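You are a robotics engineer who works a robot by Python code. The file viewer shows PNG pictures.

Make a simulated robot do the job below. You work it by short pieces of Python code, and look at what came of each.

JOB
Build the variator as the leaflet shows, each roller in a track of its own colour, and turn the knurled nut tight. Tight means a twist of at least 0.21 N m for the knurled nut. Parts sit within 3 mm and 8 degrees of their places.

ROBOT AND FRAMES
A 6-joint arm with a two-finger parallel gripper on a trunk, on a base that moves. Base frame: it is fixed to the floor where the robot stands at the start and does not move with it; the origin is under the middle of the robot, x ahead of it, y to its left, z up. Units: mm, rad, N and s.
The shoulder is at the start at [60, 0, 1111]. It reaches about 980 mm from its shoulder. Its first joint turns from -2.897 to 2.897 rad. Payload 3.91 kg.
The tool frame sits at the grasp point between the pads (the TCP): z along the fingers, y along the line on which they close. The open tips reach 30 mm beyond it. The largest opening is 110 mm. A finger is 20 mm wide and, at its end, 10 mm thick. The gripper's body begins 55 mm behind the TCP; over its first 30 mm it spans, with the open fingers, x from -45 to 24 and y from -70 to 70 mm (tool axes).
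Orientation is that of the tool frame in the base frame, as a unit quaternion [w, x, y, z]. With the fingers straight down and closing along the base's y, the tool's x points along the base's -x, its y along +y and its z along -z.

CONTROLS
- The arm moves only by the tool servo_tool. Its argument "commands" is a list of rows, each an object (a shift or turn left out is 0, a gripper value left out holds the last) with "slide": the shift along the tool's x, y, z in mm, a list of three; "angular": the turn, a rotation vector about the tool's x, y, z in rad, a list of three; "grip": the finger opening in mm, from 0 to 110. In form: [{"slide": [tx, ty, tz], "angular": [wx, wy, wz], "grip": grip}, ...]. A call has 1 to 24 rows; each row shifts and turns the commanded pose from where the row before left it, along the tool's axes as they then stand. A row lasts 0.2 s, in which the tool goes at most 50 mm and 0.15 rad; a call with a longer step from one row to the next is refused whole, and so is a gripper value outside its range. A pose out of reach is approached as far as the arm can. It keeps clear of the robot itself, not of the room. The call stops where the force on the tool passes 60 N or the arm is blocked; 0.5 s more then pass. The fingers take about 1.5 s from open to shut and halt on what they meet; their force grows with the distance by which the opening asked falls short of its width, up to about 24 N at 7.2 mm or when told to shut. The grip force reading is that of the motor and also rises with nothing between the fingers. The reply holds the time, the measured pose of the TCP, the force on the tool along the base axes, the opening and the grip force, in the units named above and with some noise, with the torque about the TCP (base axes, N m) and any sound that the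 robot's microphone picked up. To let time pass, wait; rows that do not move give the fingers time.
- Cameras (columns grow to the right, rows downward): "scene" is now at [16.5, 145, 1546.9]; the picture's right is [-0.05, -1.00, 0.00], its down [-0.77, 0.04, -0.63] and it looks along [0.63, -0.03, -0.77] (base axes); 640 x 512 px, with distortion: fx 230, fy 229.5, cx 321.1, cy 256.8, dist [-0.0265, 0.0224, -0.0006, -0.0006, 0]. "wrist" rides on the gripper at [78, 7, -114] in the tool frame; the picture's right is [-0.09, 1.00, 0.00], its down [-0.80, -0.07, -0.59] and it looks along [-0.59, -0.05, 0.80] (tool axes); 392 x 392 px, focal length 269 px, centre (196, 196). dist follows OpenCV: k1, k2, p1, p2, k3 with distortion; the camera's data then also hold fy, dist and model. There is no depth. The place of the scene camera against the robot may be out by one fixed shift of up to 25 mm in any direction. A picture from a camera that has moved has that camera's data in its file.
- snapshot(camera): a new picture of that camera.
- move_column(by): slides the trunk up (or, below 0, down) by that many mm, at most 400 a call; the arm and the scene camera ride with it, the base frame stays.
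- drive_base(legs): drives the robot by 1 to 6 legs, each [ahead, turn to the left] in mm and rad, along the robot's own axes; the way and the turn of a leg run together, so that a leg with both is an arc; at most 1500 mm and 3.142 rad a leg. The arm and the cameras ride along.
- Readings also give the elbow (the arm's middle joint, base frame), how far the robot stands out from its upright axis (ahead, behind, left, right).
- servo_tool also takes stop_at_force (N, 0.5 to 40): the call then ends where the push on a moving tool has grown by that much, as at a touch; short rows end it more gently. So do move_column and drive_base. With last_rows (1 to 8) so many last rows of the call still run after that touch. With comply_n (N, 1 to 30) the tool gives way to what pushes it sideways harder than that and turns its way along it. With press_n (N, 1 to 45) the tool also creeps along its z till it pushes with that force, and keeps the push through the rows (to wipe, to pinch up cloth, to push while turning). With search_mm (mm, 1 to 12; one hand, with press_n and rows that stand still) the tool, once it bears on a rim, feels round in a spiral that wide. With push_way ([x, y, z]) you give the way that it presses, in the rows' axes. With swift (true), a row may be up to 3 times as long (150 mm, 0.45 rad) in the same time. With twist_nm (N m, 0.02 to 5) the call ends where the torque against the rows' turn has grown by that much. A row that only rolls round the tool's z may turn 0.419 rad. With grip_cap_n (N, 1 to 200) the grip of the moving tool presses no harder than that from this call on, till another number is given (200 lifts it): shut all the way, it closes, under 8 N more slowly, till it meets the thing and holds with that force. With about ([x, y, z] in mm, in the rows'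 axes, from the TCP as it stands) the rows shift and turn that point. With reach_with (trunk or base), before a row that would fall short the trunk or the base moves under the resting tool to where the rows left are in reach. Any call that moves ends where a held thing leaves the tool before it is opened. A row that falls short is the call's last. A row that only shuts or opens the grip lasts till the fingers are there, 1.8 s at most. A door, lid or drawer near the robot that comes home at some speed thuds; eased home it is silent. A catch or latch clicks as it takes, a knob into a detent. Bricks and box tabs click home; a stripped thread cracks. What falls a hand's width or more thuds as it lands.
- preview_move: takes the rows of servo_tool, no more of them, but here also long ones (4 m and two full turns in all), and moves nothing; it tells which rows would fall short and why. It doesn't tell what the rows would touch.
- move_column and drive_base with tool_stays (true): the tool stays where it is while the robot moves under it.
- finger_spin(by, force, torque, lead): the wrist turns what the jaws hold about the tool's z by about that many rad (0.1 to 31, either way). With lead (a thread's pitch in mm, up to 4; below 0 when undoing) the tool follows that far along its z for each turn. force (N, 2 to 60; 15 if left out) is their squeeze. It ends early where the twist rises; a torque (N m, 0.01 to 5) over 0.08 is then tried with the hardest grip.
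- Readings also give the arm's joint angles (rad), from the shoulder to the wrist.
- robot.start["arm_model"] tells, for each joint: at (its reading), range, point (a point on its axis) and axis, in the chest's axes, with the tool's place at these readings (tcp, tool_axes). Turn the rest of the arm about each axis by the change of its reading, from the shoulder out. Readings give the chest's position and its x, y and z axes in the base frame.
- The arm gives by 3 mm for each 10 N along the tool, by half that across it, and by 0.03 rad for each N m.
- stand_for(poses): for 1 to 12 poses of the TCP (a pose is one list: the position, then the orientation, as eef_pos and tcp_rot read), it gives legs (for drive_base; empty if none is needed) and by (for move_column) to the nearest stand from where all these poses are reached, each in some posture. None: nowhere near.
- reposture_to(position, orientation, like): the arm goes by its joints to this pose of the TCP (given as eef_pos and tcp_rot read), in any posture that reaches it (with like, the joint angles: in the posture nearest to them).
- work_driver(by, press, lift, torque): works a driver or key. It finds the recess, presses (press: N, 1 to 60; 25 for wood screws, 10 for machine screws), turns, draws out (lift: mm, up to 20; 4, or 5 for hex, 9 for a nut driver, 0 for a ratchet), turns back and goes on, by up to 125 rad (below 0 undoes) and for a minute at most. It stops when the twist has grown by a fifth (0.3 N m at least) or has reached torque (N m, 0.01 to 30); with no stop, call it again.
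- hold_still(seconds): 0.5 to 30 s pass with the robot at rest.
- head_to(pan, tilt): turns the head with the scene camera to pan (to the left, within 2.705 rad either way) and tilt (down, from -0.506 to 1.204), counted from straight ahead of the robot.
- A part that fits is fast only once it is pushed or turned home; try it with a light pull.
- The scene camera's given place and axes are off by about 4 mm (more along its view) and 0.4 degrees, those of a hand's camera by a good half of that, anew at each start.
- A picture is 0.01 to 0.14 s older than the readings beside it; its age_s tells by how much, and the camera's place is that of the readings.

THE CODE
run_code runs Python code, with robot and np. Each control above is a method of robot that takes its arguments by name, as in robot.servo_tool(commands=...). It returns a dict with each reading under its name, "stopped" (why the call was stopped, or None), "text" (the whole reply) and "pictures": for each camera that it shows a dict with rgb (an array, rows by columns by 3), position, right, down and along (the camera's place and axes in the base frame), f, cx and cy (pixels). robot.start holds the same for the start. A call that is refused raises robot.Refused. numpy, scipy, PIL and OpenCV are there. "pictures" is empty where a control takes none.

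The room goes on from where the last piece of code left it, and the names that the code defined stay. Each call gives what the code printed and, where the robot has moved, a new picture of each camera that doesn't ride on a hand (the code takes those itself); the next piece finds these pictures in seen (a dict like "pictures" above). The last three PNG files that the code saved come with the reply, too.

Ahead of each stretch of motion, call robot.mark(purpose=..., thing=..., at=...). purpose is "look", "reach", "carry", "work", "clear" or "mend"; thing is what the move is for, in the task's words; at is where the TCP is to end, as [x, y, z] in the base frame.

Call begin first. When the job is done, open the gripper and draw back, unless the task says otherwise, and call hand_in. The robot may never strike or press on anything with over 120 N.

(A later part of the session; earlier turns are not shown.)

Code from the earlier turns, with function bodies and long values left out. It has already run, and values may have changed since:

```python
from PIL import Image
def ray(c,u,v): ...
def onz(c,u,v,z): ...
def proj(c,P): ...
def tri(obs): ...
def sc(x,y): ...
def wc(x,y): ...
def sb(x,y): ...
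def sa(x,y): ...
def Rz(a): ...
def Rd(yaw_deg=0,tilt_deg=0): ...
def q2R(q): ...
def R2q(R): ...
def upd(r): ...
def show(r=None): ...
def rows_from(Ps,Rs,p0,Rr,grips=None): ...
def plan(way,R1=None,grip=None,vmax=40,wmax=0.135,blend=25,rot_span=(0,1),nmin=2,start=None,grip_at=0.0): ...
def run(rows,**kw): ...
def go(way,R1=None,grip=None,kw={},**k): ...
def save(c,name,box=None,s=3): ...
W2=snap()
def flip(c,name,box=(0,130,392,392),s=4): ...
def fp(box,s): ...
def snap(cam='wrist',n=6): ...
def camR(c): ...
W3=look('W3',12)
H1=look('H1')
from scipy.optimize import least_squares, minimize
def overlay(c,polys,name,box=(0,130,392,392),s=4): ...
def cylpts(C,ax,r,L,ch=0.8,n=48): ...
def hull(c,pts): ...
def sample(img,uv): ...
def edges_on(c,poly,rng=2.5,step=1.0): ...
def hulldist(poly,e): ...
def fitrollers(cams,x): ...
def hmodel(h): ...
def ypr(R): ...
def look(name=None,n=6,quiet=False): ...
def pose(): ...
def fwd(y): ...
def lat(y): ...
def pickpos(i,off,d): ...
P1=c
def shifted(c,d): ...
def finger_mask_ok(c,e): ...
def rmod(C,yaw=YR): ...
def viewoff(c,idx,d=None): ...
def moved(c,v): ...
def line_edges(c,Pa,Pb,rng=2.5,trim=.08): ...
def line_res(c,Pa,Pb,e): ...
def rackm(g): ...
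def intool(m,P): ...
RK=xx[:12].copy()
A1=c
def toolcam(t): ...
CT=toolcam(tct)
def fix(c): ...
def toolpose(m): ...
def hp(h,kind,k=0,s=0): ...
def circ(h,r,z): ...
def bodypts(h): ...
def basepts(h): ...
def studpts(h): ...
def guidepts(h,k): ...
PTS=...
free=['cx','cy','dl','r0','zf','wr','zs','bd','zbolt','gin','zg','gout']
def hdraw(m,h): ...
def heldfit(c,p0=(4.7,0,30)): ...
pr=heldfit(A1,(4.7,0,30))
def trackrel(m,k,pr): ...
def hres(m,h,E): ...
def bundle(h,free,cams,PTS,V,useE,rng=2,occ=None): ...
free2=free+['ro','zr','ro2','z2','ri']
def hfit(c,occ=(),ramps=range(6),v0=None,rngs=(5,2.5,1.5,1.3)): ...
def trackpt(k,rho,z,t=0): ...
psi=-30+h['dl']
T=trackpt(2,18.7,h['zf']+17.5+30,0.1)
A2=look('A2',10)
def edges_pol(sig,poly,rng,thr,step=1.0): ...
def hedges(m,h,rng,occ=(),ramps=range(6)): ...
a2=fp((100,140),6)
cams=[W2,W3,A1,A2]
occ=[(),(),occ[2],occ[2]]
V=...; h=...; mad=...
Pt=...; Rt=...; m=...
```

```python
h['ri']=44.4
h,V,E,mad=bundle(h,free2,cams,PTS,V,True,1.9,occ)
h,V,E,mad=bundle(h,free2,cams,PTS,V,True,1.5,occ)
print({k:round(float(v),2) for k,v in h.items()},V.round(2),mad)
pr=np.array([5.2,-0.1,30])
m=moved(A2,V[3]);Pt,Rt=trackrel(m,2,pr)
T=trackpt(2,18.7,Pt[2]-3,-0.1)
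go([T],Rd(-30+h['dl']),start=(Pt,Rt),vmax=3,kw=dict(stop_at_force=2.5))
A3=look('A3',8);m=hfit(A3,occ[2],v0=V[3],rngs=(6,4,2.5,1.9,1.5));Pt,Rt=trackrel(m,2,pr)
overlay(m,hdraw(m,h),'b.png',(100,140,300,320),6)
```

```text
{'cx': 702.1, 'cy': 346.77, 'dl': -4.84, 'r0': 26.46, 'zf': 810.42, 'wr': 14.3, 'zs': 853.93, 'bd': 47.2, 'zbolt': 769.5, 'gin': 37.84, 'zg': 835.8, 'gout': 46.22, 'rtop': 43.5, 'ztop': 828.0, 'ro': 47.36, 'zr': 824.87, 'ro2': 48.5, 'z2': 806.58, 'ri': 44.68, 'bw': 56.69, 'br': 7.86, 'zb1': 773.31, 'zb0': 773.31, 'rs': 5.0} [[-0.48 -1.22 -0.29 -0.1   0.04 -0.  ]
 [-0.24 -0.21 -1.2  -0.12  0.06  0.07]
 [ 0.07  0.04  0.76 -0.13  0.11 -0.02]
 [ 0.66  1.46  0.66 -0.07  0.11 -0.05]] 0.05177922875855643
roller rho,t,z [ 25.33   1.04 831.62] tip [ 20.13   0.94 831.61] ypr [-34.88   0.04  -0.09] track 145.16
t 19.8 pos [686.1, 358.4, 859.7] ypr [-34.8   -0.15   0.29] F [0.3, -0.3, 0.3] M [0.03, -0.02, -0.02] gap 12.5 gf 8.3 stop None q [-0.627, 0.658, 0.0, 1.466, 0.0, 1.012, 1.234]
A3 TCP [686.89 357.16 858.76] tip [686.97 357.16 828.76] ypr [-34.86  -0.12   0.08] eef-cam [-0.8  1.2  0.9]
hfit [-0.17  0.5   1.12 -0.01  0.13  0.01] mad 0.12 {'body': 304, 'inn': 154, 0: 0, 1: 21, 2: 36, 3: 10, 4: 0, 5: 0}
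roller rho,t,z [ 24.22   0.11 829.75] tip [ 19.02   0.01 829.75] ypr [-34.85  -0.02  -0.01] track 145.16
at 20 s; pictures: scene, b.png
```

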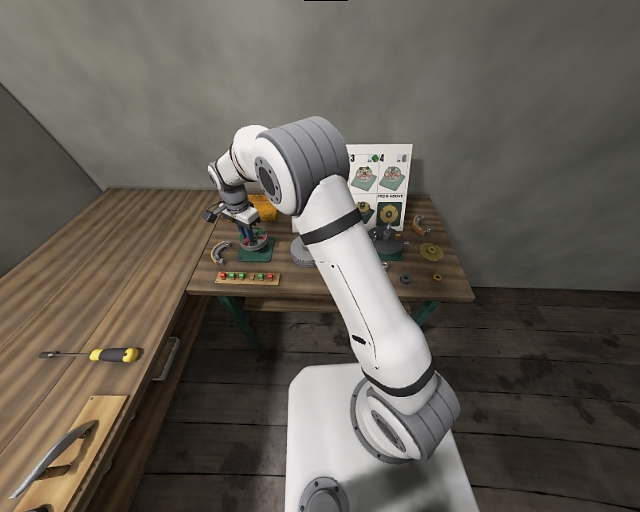

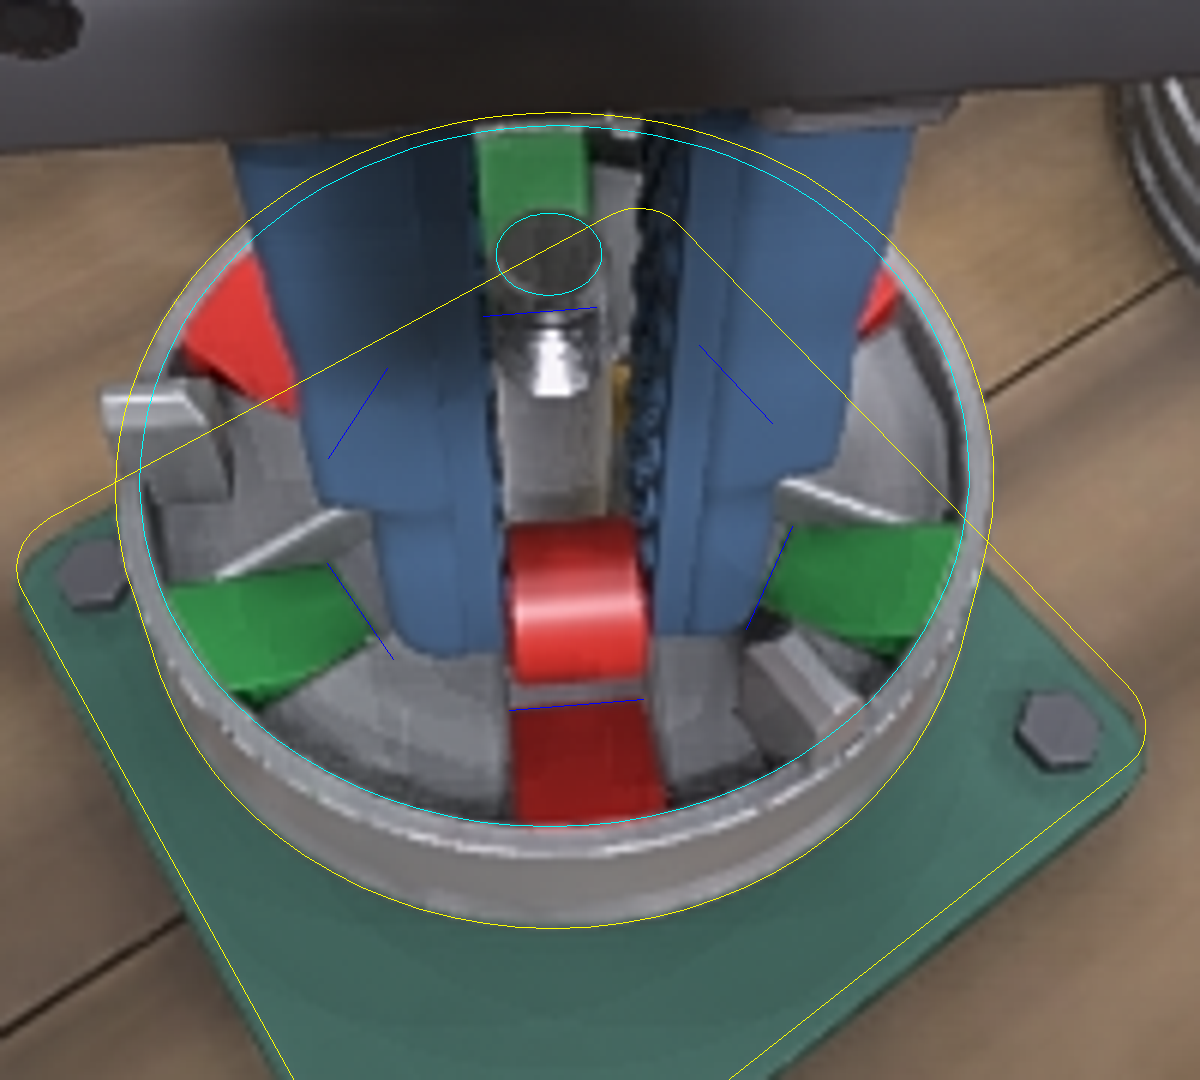

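```python
def down(steps,f=2.5,**kw):
    return run([{'slide':[0,0,float(s)]} for s in steps],stop_at_force=f,**kw)
r=down([2,2,1.5,1,1,1,1,1,1,1]);print(r['text'].split('\n')[:8])
A4=look('A4',8);m=hfit(A4,occ[2],v0=V[3],rngs=(6,4,2.5,1.9,1.5));Pt,Rt=trackrel(m,2,pr);print(heldfit(A4))
overlay(m,hdraw(m,h),'b.png',(100,140,300,320),6)
```

```text
t 22.1 pos [686.6, 358.7, 851.0] ypr [-34.8   -0.18   0.18] F [-0.6, -0.4, 1.7] M [-0.02, 0.03, -0.02] gap 12.5 gf 8.6 stop stopped in row 9: the force on the tool changed by as much as was asked; the commanded pose now lies on the row's line, as far along as the tool got q [-0.627, 0.668, 0.0, 1.473, -0.002, 0.995, 1.234]
['time_s: 22.1', 'eef_pos: [686.6, 358.7, 851.0]', 'tcp_rot: [0.002, 0.299, 0.954, 0.001]', 'ft_force: [-0.6, -0.4, 1.7]', 'moment: [-0.02, 0.03, -0.02]', 'finger_gap: 12.5', 'gripper_force: 8.6', 'joint angles: [-0.627, 0.668, 0.0, 1.473, -0.002, 0.995, 1.234]']
A4 TCP [686.34 356.39 850.22] tip [686.4  356.39 820.22] ypr [-34.87  -0.09   0.08] eef-cam [0.3 2.3 0.8]
hfit [ 0.66  1.02  1.13 -0.01  0.12  0.01] mad 0.12 {'body': 308, 'inn': 159, 0: 0, 1: 21, 2: 0, 3: 12, 4: 0, 5: 0}
roller rho,t,z [ 23.85   0.13 821.23] tip [ 18.65   0.03 821.23] ypr [-34.86  -0.     0.  ] track 145.16
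[ 5.43741202 -0.2128732  29.5291179 ]
at 22 s; pictures: scene, b.png
```

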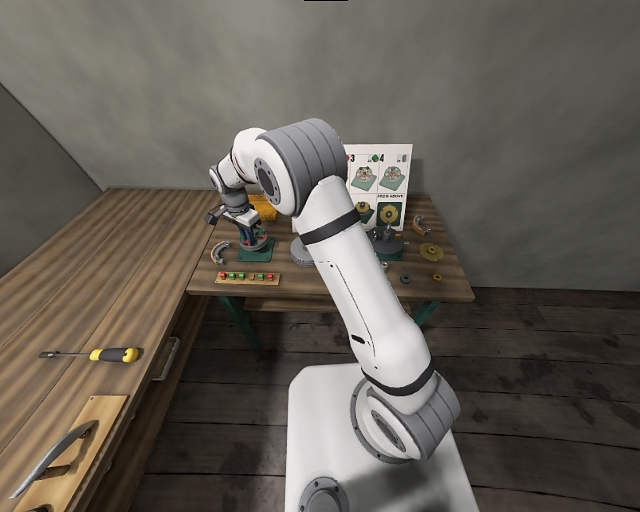

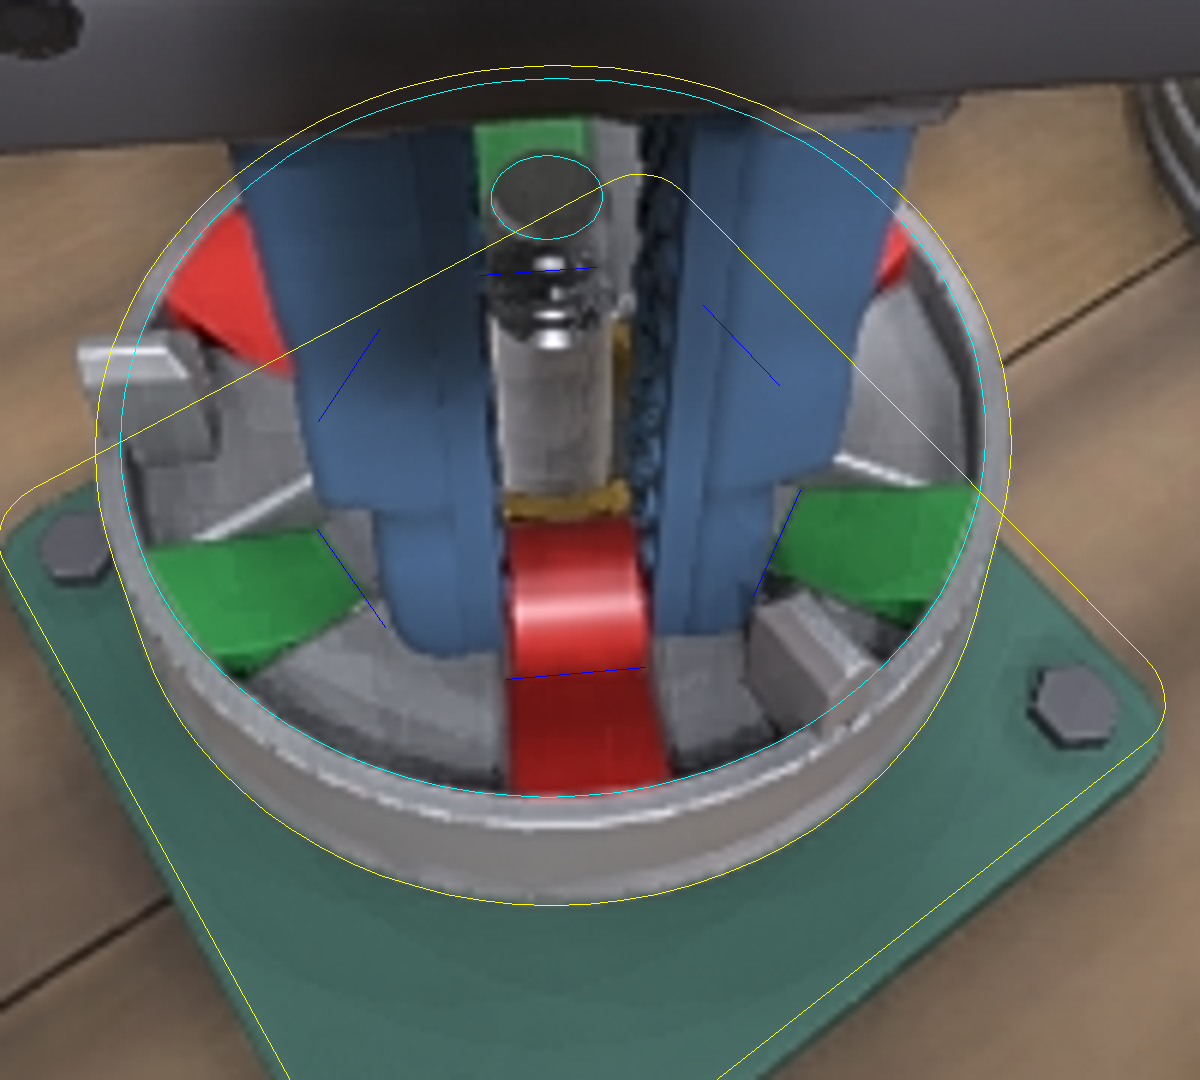

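```python
RK[4]=30.1
def rfit(c,idx,v0=None,rngs=(6,3.5,2,1.5)):
    v=np.zeros(6) if v0 is None else np.array(v0,float);rol,co=rackm(RK)
    cy=[cylpts(rol[i],lat(RK[3]),RK[5],RK[6]+.3,n=32) for i in idx]
    img=c['rgb'].astype(float);tot=img.sum(2)+30
    sig={'r':-np.clip((img[...,0]-img[...,1])/tot,.12,.3)*400,'g':-np.clip((img[...,1]-img[...,0])/tot,-.03,.15)*400}
    for rng in rngs:
        m=moved(c,v)
        if rng>3: er=[edges_pol(sig['rggrgr'[i]],hull(m,p),rng,10) for i,p in zip(idx,cy)];el=[np.zeros((0,2))]*4
        else: er=[edges_on(c,hull(m,p),rng).reshape(-1,2) for p in cy];el=[line_edges(m,co[k],co[(k+1)%4],rng) for k in range(4)]
        er=[e[(e.min(1)>2)&(e.max(1)<390)] for e in er];er=[e[finger_mask_ok(c,e)] if len(e) else e for e in er]
        def f(v):
            m=moved(c,v)
            return np.concatenate([.5*hulldist(hull(m,p),e) for p,e in zip(cy,er)]+[.5*line_res(m,co[k],co[(k+1)%4],e) for k,e in enumerate(el)]+[np.tile(v[:3]*.05,4),np.tile(v[3:]*.6,16)])
        s=least_squares(f,v,loss='soft_l1',f_scale=.2);v=s.x
    m=moved(c,v);print('rfit',v.round(2),'mad',(2*np.median(abs(s.fun))).round(2));return m
def relroller(m,i):
    Pt,Rt=toolpose(m);p=Rt.T@(rackm(RK)[0][i]-Pt);print('roller',i,'in tool',p.round(2),'ypr',ypr(Rt));return Pt,Rt,p
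for c in (H1,P1): relroller(rfit(c,range(6)),3)
def pickT(i,x,z): return rackm(RK)[0][i]+x*fwd(RK[3])+[0,0,z]
T=pickT(5,4.5,31+13)
robot.mark(purpose='clear',thing='red roller',at=(Pt+[0,0,35]).tolist())
run([{'grip':21}])
robot.mark(purpose='reach',thing='red roller',at=(T-[0,0,13]).tolist())
go([Pt+[0,0,42],[625,320,890],T+[0,0,30],T],Rd(RK[3]),start=(Pt,Rt),vmax=30,blend=20,rot_span=(0.2,0.9))
B1=look('B1');m=rfit(B1,[0,1,2,4,5]);Pt,Rt,p=relroller(m,5)
overlay(m,[hull(m,cylpts(q,lat(RK[3]),RK[5],12.5)) for q in rackm(RK)[0]],'a.png',(0,150,330,330),4.5)
```

```text
rfit [ 1.27  1.04 -0.08 -0.11  0.02  0.04] mad 0.17
roller 3 in tool [ 1.86 -0.11 57.18] ypr [-4.77 -0.44 -0.21]
rfit [ 0.28  2.66 -0.27  0.04  0.03 -0.  ] mad 0.17
roller 3 in tool [ 4.7  -0.55 30.18] ypr [-4.7   0.1  -0.22]
t 22.9 pos [686.7, 358.9, 851.0] ypr [-34.8   -0.18   0.18] F [-0.2, 0.9, 0.9] M [0.01, 0.0, -0.03] gap 21.4 gf 0.1 stop None q [-0.627, 0.668, 0.0, 1.473, 0.0, 0.995, 1.234]
t 25.8 pos [571.2, 283.6, 827.2] ypr [-5.39 -0.32  0.59] F [0.1, -0.2, -0.4] M [0.03, 0.01, 0.0] gap 21.5 gf 0.0 stop None q [-0.639, 0.419, 0.0, 1.997, 0.007, 0.716, 0.728]
B1 TCP [570.49 282.19 825.99] tip [570.56 282.38 795.99] ypr [-5.29 -0.1   0.39] eef-cam [0.7 1.4 1.2]
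rfit [ 1.25  1.57  0.03  0.12 -0.03  0.05] mad 0.18
roller 5 in tool [ 5.72 -0.33 42.66] ypr [-5.24 -0.12  0.51]
at 26 s; pictures: scene, a.png
```

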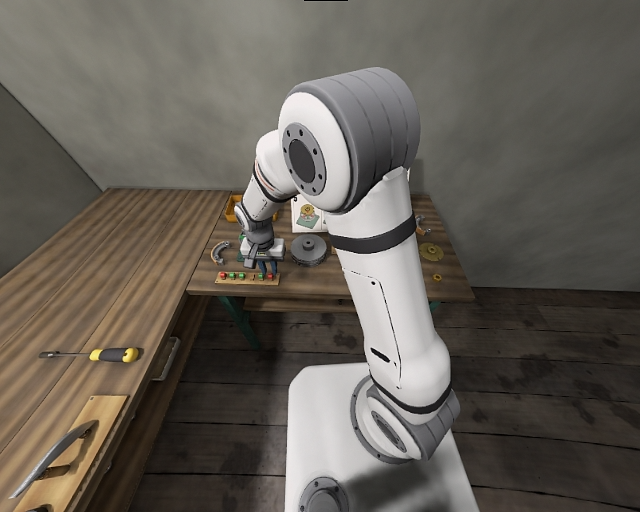

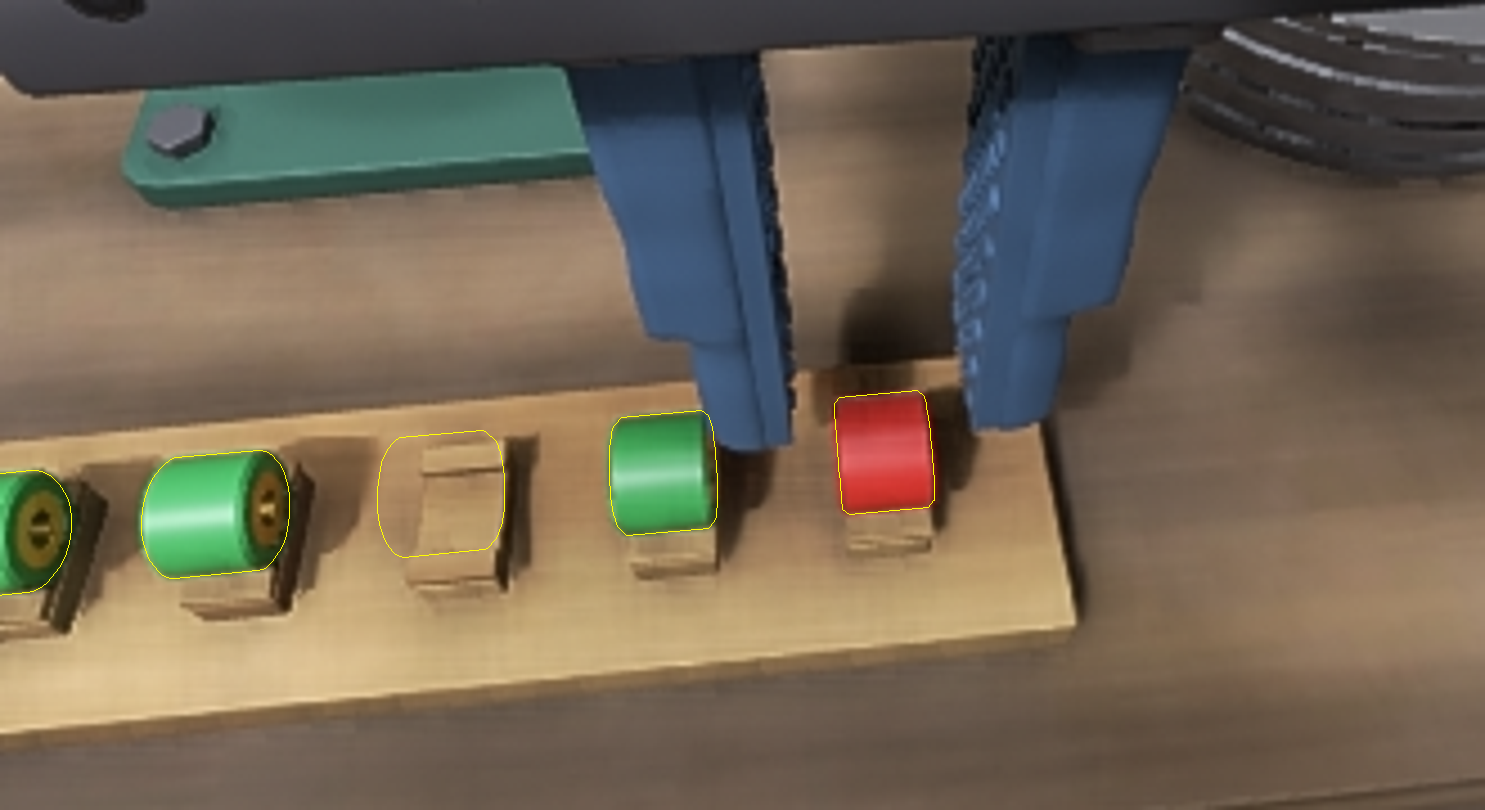

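```python
T=pickT(5,4,31.8)
go([T],Rd(RK[3]),start=(Pt,Rt),vmax=6,kw=dict(stop_at_force=4))
B2=look('B2');m=rfit(B2,[1,2,4,5]);Pt,Rt,p=relroller(m,5)
assert abs(p[1])<1.5 and 29<p[2]<33.5
r=run([{'grip':0}],grip_cap_n=10)
assert 11<r['finger_gap']<14
pr=np.array([p[0],0,p[2]]);c=look('B3');print(heldfit(c,pr))
k=4;psi=90+h['dl']
T=trackpt(k,23.8-pr[0],h['zf']+30+8+(pr[2]-30)+22)
robot.mark(purpose='carry',thing='red roller',at=(T-[0,0,20]).tolist())
go([Pt+[0,0,45],[630,305,890],T+[-3,-1,20],T],Rd(psi),start=(Pt,Rt),vmax=28,blend=22,rot_span=(0.1,0.8))
B4=look('B4',8);flip(B4,'a.png',(80,140,310,330),6)
```

```text
t 26.6 pos [568.7, 284.0, 817.4] ypr [-4.81 -0.23  0.01] F [0.9, 0.0, 0.1] M [-0.01, -0.03, 0.0] gap 21.5 gf 0.0 stop None q [-0.648, 0.438, 0.0, 2.002, -0.003, 0.7, 0.733]
B2 TCP [569.63 283.64 817.5 ] tip [569.69 283.52 787.5 ] ypr [-4.85 -0.12 -0.23] eef-cam [-0.9  0.4 -0.1]
rfit [ 0.32  0.63 -1.23  0.27  0.01  0.19] mad 0.18
roller 5 in tool [ 3.77 -0.77 32.83] ypr [-4.66 -0.09  0.04]
t 28.6 pos [568.8, 284.1, 817.9] ypr [-4.81 -0.23 -0.1 ] F [-1.3, 0.6, 2.7] M [-0.03, 0.01, -0.02] gap 12.5 gf 8.1 stop None q [-0.648, 0.438, 0.0, 2.0, -0.003, 0.702, 0.733]
B3 TCP [569.78 283.67 817.97] tip [569.82 283.52 787.97] ypr [-4.85 -0.1  -0.27] eef-cam [-1.   0.4 -0.1]
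[ 4.28238849  0.05206145 32.76057449]
t 33.1 pos [700.0, 326.2, 873.0] ypr [84.89  0.25  0.07] F [-0.8, -0.1, 0.5] M [0.02, 0.02, -0.02] gap 12.5 gf 8.3 stop None q [-0.572, 0.632, 0.0, 1.477, -0.003, 1.038, -0.909]
B4 TCP [700.1  325.51 871.94] tip [700.11 325.33 841.94] ypr [85.01  0.34 -0.05] eef-cam [-0.1  0.7  1.1]
at 33 s; pictures: scene, a.png
```

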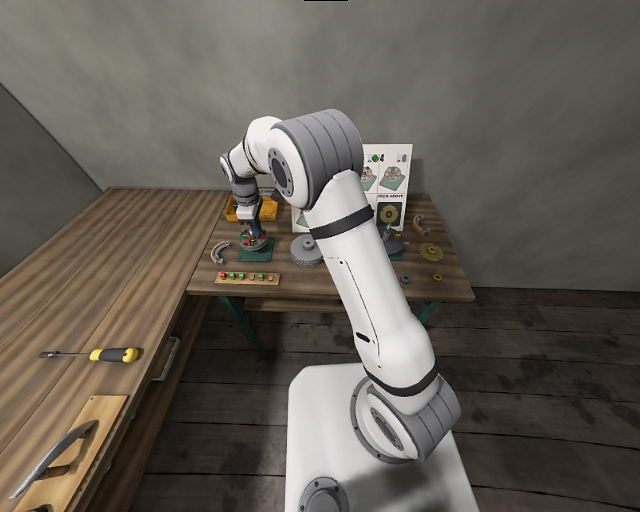

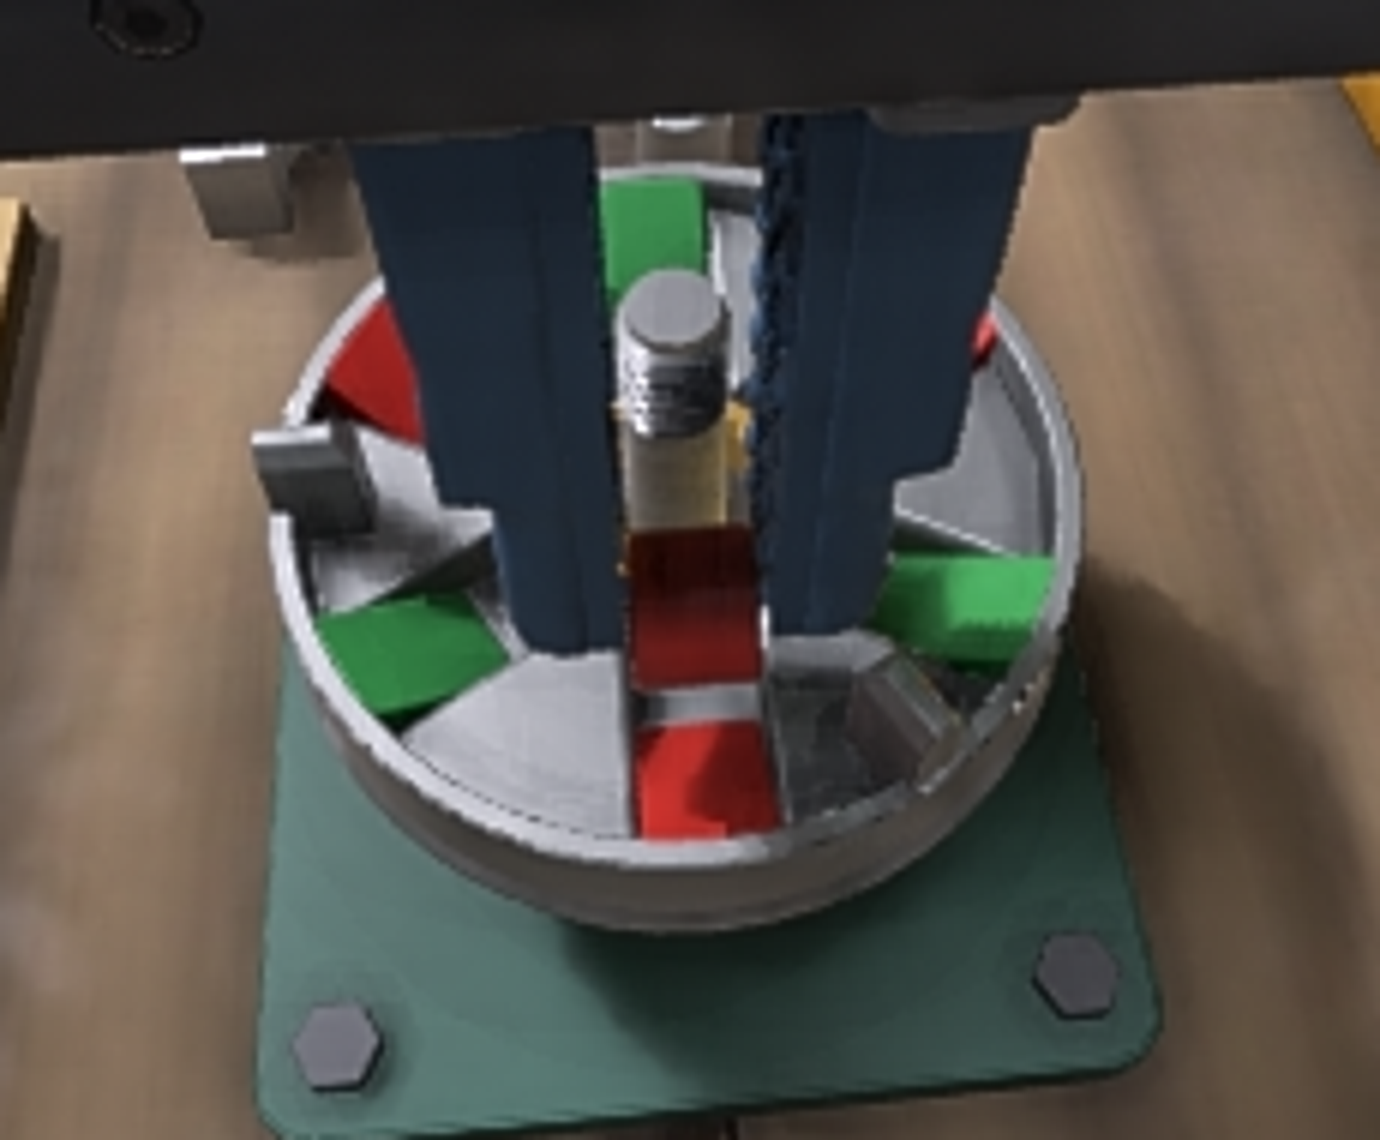

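```python
a=fp((80,140),6)
pr=heldfit(B4,(4.2,0,32.8));print(pr);oc=[hull(CT,cylpts(pr,[0,1,0],8,13))]
PTS[4]=[('stud',0,0,a(674,308)),('bolt',2,0,a(337,1045)),('bolt',3,0,a(1076,973)),('gin',1,0,a(328,430)),('gout',1,0,a(252,432))]
cams=[W2,W3,A1,A2,B4];occ=occ[:4]+[oc]
m=hfit(B4,oc,rngs=(6,4,2.5,1.9,1.5));trackrel(m,4,pr)
V=np.vstack([V[:4],np.r_[m['position']-B4['position'],0,0,0]])
for rng in (1.9,1.5):
    h,V,E,mad=bundle(h,free2,cams,PTS,V,True,rng,occ)
print({k:round(float(v),2) for k,v in h.items()},V.round(2),mad)
m=moved(B4,V[4]);Pt,Rt=trackrel(m,4,pr)
trackrel(hfit(A4,occ[2],v0=V[3],rngs=(6,4,2.5,1.9,1.5)),2,np.array([5.2,0,30]))
overlay(m,hdraw(m,h)+[(oc[0],(255,255,255))],'b.png',(100,140,300,330),6)
```

```text
[ 2.07291185 -0.05048363 37.22433295]
hfit [ 0.07 -0.04  1.05 -0.17  0.04 -0.01] mad 0.23 {'body': 220, 'inn': 144, 0: 0, 1: 0, 2: 0, 3: 22, 4: 34, 5: 14}
roller rho,t,z [ 24.13  -0.09 835.56] tip [ 21.99  -0.14 842.76] ypr [85.    0.51 -0.03] track 265.16
{'cx': 702.09, 'cy': 346.83, 'dl': -4.9, 'r0': 26.49, 'zf': 810.19, 'wr': 14.3, 'zs': 853.82, 'bd': 47.24, 'zbolt': 769.02, 'gin': 37.93, 'zg': 835.73, 'gout': 46.24, 'rtop': 43.5, 'ztop': 828.0, 'ro': 47.37, 'zr': 824.55, 'ro2': 48.5, 'z2': 806.22, 'ri': 44.69, 'bw': 56.69, 'br': 7.86, 'zb1': 773.31, 'zb0': 773.31, 'rs': 5.0} [[-0.5  -1.16 -0.32 -0.1   0.05 -0.01]
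 [-0.26 -0.17 -1.34 -0.12  0.07  0.07]
 [ 0.14  0.06  0.59 -0.1   0.14 -0.04]
 [ 0.71  1.52  0.45 -0.05  0.13 -0.09]
 [-0.08 -0.14  0.49 -0.11 -0.06  0.07]] 0.05522925679846367
roller rho,t,z [ 24.11  -0.06 835.1 ] tip [ 21.99  -0.13 842.3 ] ypr [85.08  0.44 -0.12] track 265.1
hfit [ 0.66  1.08  0.84 -0.    0.13  0.01] mad 0.13 {'body': 308, 'inn': 159, 0: 0, 1: 21, 2: 0, 3: 12, 4: 0, 5: 0}
roller rho,t,z [ 23.87   0.06 820.93] tip [ 18.67   0.05 820.93] ypr [-34.86   0.01   0.  ] track 145.1
at 33 s; pictures: b.png
```

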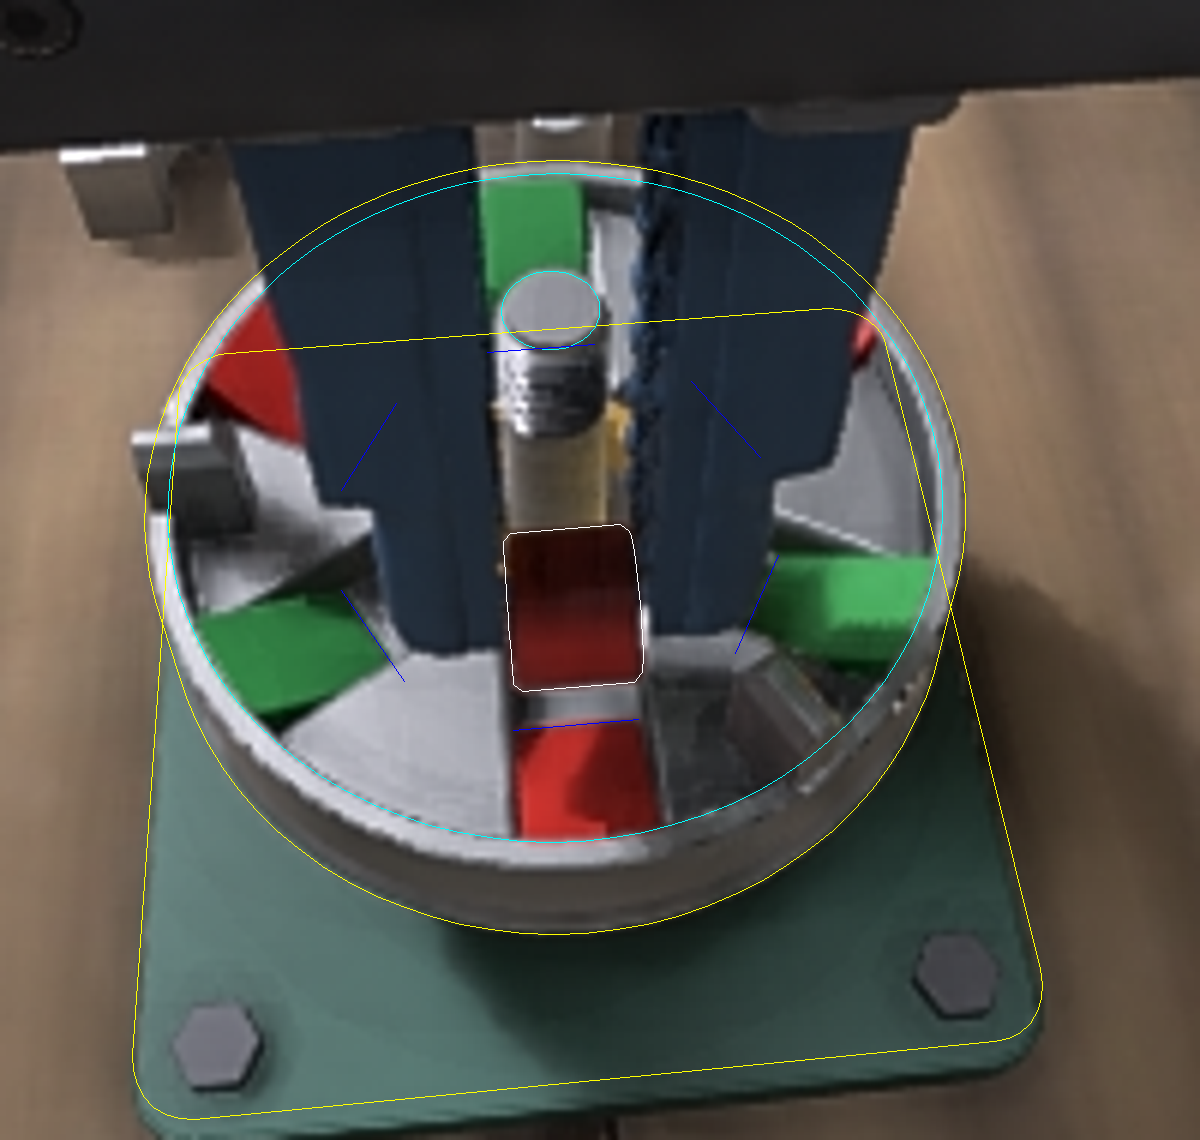

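```python
def heldfit(c,p0,col='r'):
    m=dict(CT);img=c['rgb'].astype(float)
    d=img[...,0]-img[...,1] if col=='r' else img[...,1]-np.maximum(img[...,0],img[...,2])
    sig=-np.clip(d/(img.sum(2)+30),0,.3 if col=='r' else .18)*500
    p=np.array(p0[:2],float)
    for rng in (3.5,2):
        e=edges_pol(sig,hull(m,cylpts(np.r_[p,p0[2]],[0,1,0],7.96,12.6)),rng,15)
        s=least_squares(lambda q:hulldist(hull(m,cylpts(np.r_[q,p0[2]],[0,1,0],7.96,12.6)),e),p,loss='soft_l1',f_scale=.3);p=s.x
    return np.r_[p,p0[2]].round(2)
print(heldfit(c,(4.2,0,32.8)),heldfit(B4,(4.2,0,32.8)))
pr=np.array([4.2,0,32.8])
RN=(6,4,2.5,1.9,1.5)
T=trackpt(4,19.7,860,0)
go([T+[0,0,5],T],Rd(90+h['dl']),start=(Pt,Rt),vmax=6,blend=4,kw=dict(stop_at_force=3))
B5=look('B5',8);m=hfit(B5,oc,rngs=RN);Pt,Rt=trackrel(m,4,pr)
overlay(m,hdraw(m,h),'b.png',(100,140,300,330),6)
def toff(Pt,Rt,k,pr):
    a=30+60*k+h['dl'];P=Pt+Rt@pr-[h['cx'],h['cy'],0];return P@fwd(a),P@lat(a),P[2]
rho,t,z=toff(Pt,Rt,4,pr)
if abs(t)<0.4 and 22.8<rho<25:
    r=down([2,2,1.5,1,1,1,1,1,1])
    B6=look('B6',8);m=hfit(B6,oc,rngs=RN);Pt,Rt=trackrel(m,4,pr)
    overlay(m,hdraw(m,h),'b.png',(100,140,300,330),6)
```

```text
[ 4.26  0.04 32.8 ] [ 4.23  0.16 32.8 ]
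t 34.1 pos [698.4, 328.4, 859.7] ypr [84.89 -0.32  0.01] F [1.4, -0.5, 0.6] M [0.0, 0.0, 0.02] gap 12.5 gf 8.5 stop None q [-0.574, 0.646, 0.0, 1.487, 0.005, 1.007, -0.911]
B5 TCP [700.09 329.49 860.15] tip [700.08 329.62 830.15] ypr [84.91 -0.26  0.03] eef-cam [-1.7 -1.1 -0.4]
hfit [-0.37 -1.07  0.3  -0.28 -0.01 -0.02] mad 0.22 {'body': 215, 'inn': 150, 0: 0, 1: 0, 2: 0, 3: 21, 4: 36, 5: 16}
roller rho,t,z [ 23.3   -0.71 827.28] tip [ 19.09  -0.7  830.08] ypr [84.9   0.02 -0.01] track 265.1
at 34 s; pictures: scene, b.png
```

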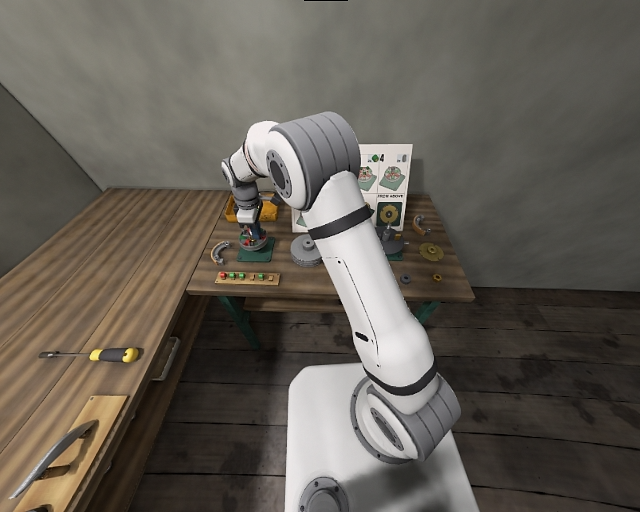

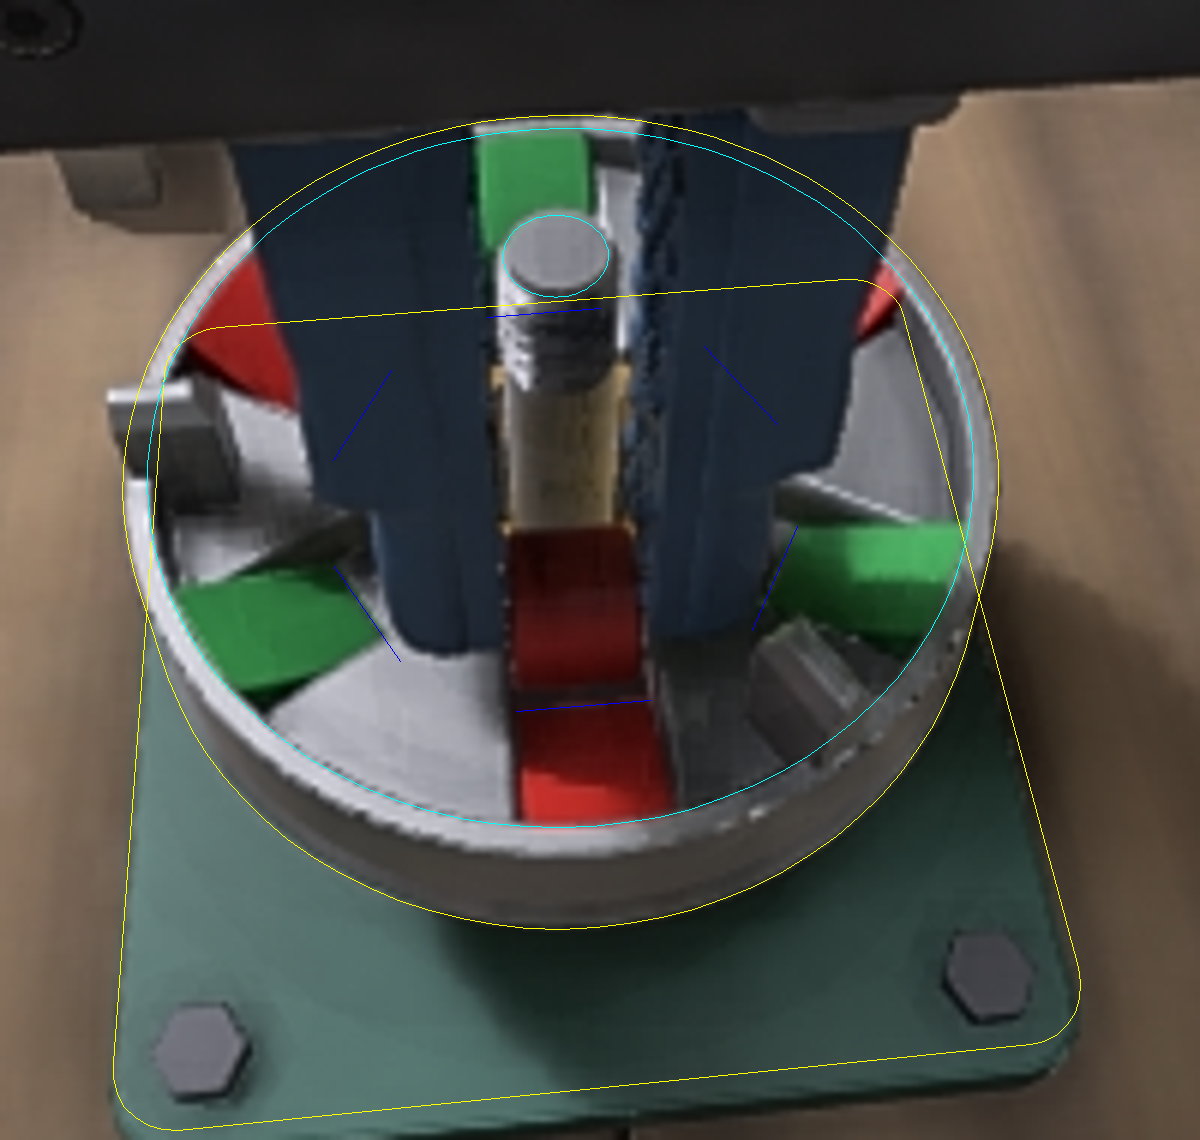

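```python
def settle_in(Pt,Rt,k,pr,rho_t,steps,f=2.5):
    rho,t,z=toff(Pt,Rt,k,pr);a=30+60*k+h['dl'];d=Rt.T@(fwd(a)*(rho_t-rho)-lat(a)*t)
    rows=[{'slide':[0.,0.,float(s)]} for s in steps];rows[0]['slide'][:2]=[float(d[0]),float(d[1])]
    return run(rows,stop_at_force=f)
r=settle_in(Pt,Rt,4,pr,23.7,[0.6,1.5,1.5,1.5,1.2,1,1,1,1,1])
B6=look('B6',8);m=hfit(B6,oc,rngs=RN);Pt,Rt=trackrel(m,4,pr);print(heldfit(B6,pr))
overlay(m,hdraw(m,h),'b.png',(100,140,300,330),6)
```

```text
t 36.0 pos [699.3, 327.9, 853.3] ypr [84.89 -0.24  0.09] F [-0.6, -0.3, 0.8] M [-0.01, -0.01, 0.02] gap 12.5 gf 8.3 stop stopped in row 7: the force on the tool changed by as much as was asked; the commanded pose now lies on the row's line, as far along as the tool got q [-0.571, 0.653, 0.0, 1.494, 0.005, 0.993, -0.913]
B6 TCP [700.5  327.88 853.96] tip [700.52 328.02 823.96] ypr [84.89 -0.26 -0.01] eef-cam [-1.2  0.  -0.7]
hfit [-0.33 -0.72  0.14 -0.29 -0.02 -0.01] mad 0.21 {'body': 210, 'inn': 151, 0: 0, 1: 0, 2: 0, 3: 21, 4: 0, 5: 16}
roller rho,t,z [ 24.53  -0.1  820.92] tip [ 20.33  -0.09 823.72] ypr [84.88  0.02 -0.06] track 265.1
[ 4.94  0.08 32.8 ]
at 36 s; pictures: scene, b.png
```

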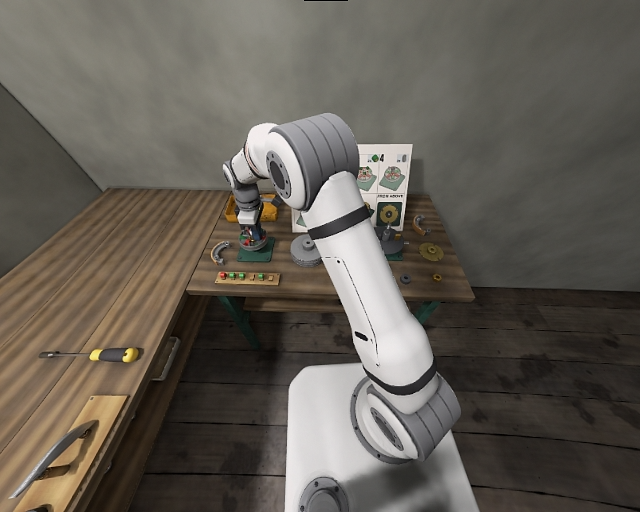

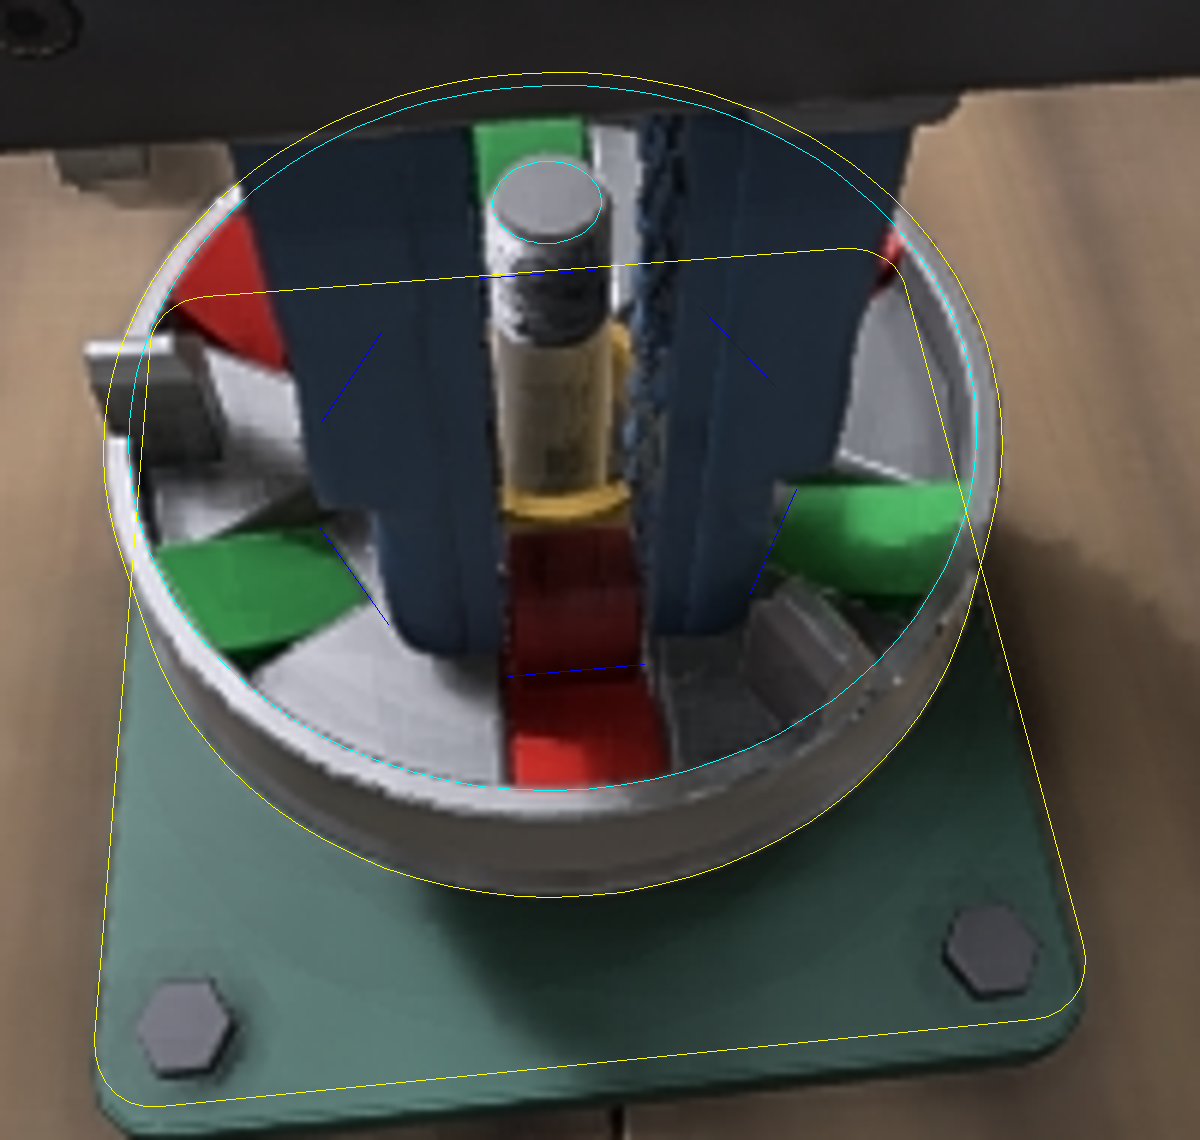

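```python
robot.mark(purpose='clear',thing='red roller',at=(Pt+[0,0,35]).tolist())
run([{'grip':21}])
B7=look('B7',8)
im=np.hstack([x['rgb'][::-1,::-1][190:280,160:235] for x in (B6,B7)]);Image.fromarray(im).resize((1500,900),Image.BICUBIC).save('a.png')
```

```text
t 36.6 pos [699.4, 327.9, 852.9] ypr [84.89 -0.24  0.09] F [0.8, 0.1, 0.1] M [0.03, -0.02, -0.03] gap 21.4 gf 0.0 stop None q [-0.571, 0.654, 0.0, 1.494, 0.005, 0.993, -0.915]
B7 TCP [700.56 327.96 853.64] tip [700.57 328.09 823.64] ypr [84.89 -0.25  0.  ] eef-cam [-1.2 -0.1 -0.7]
at 37 s; pictures: scene, a.png
```

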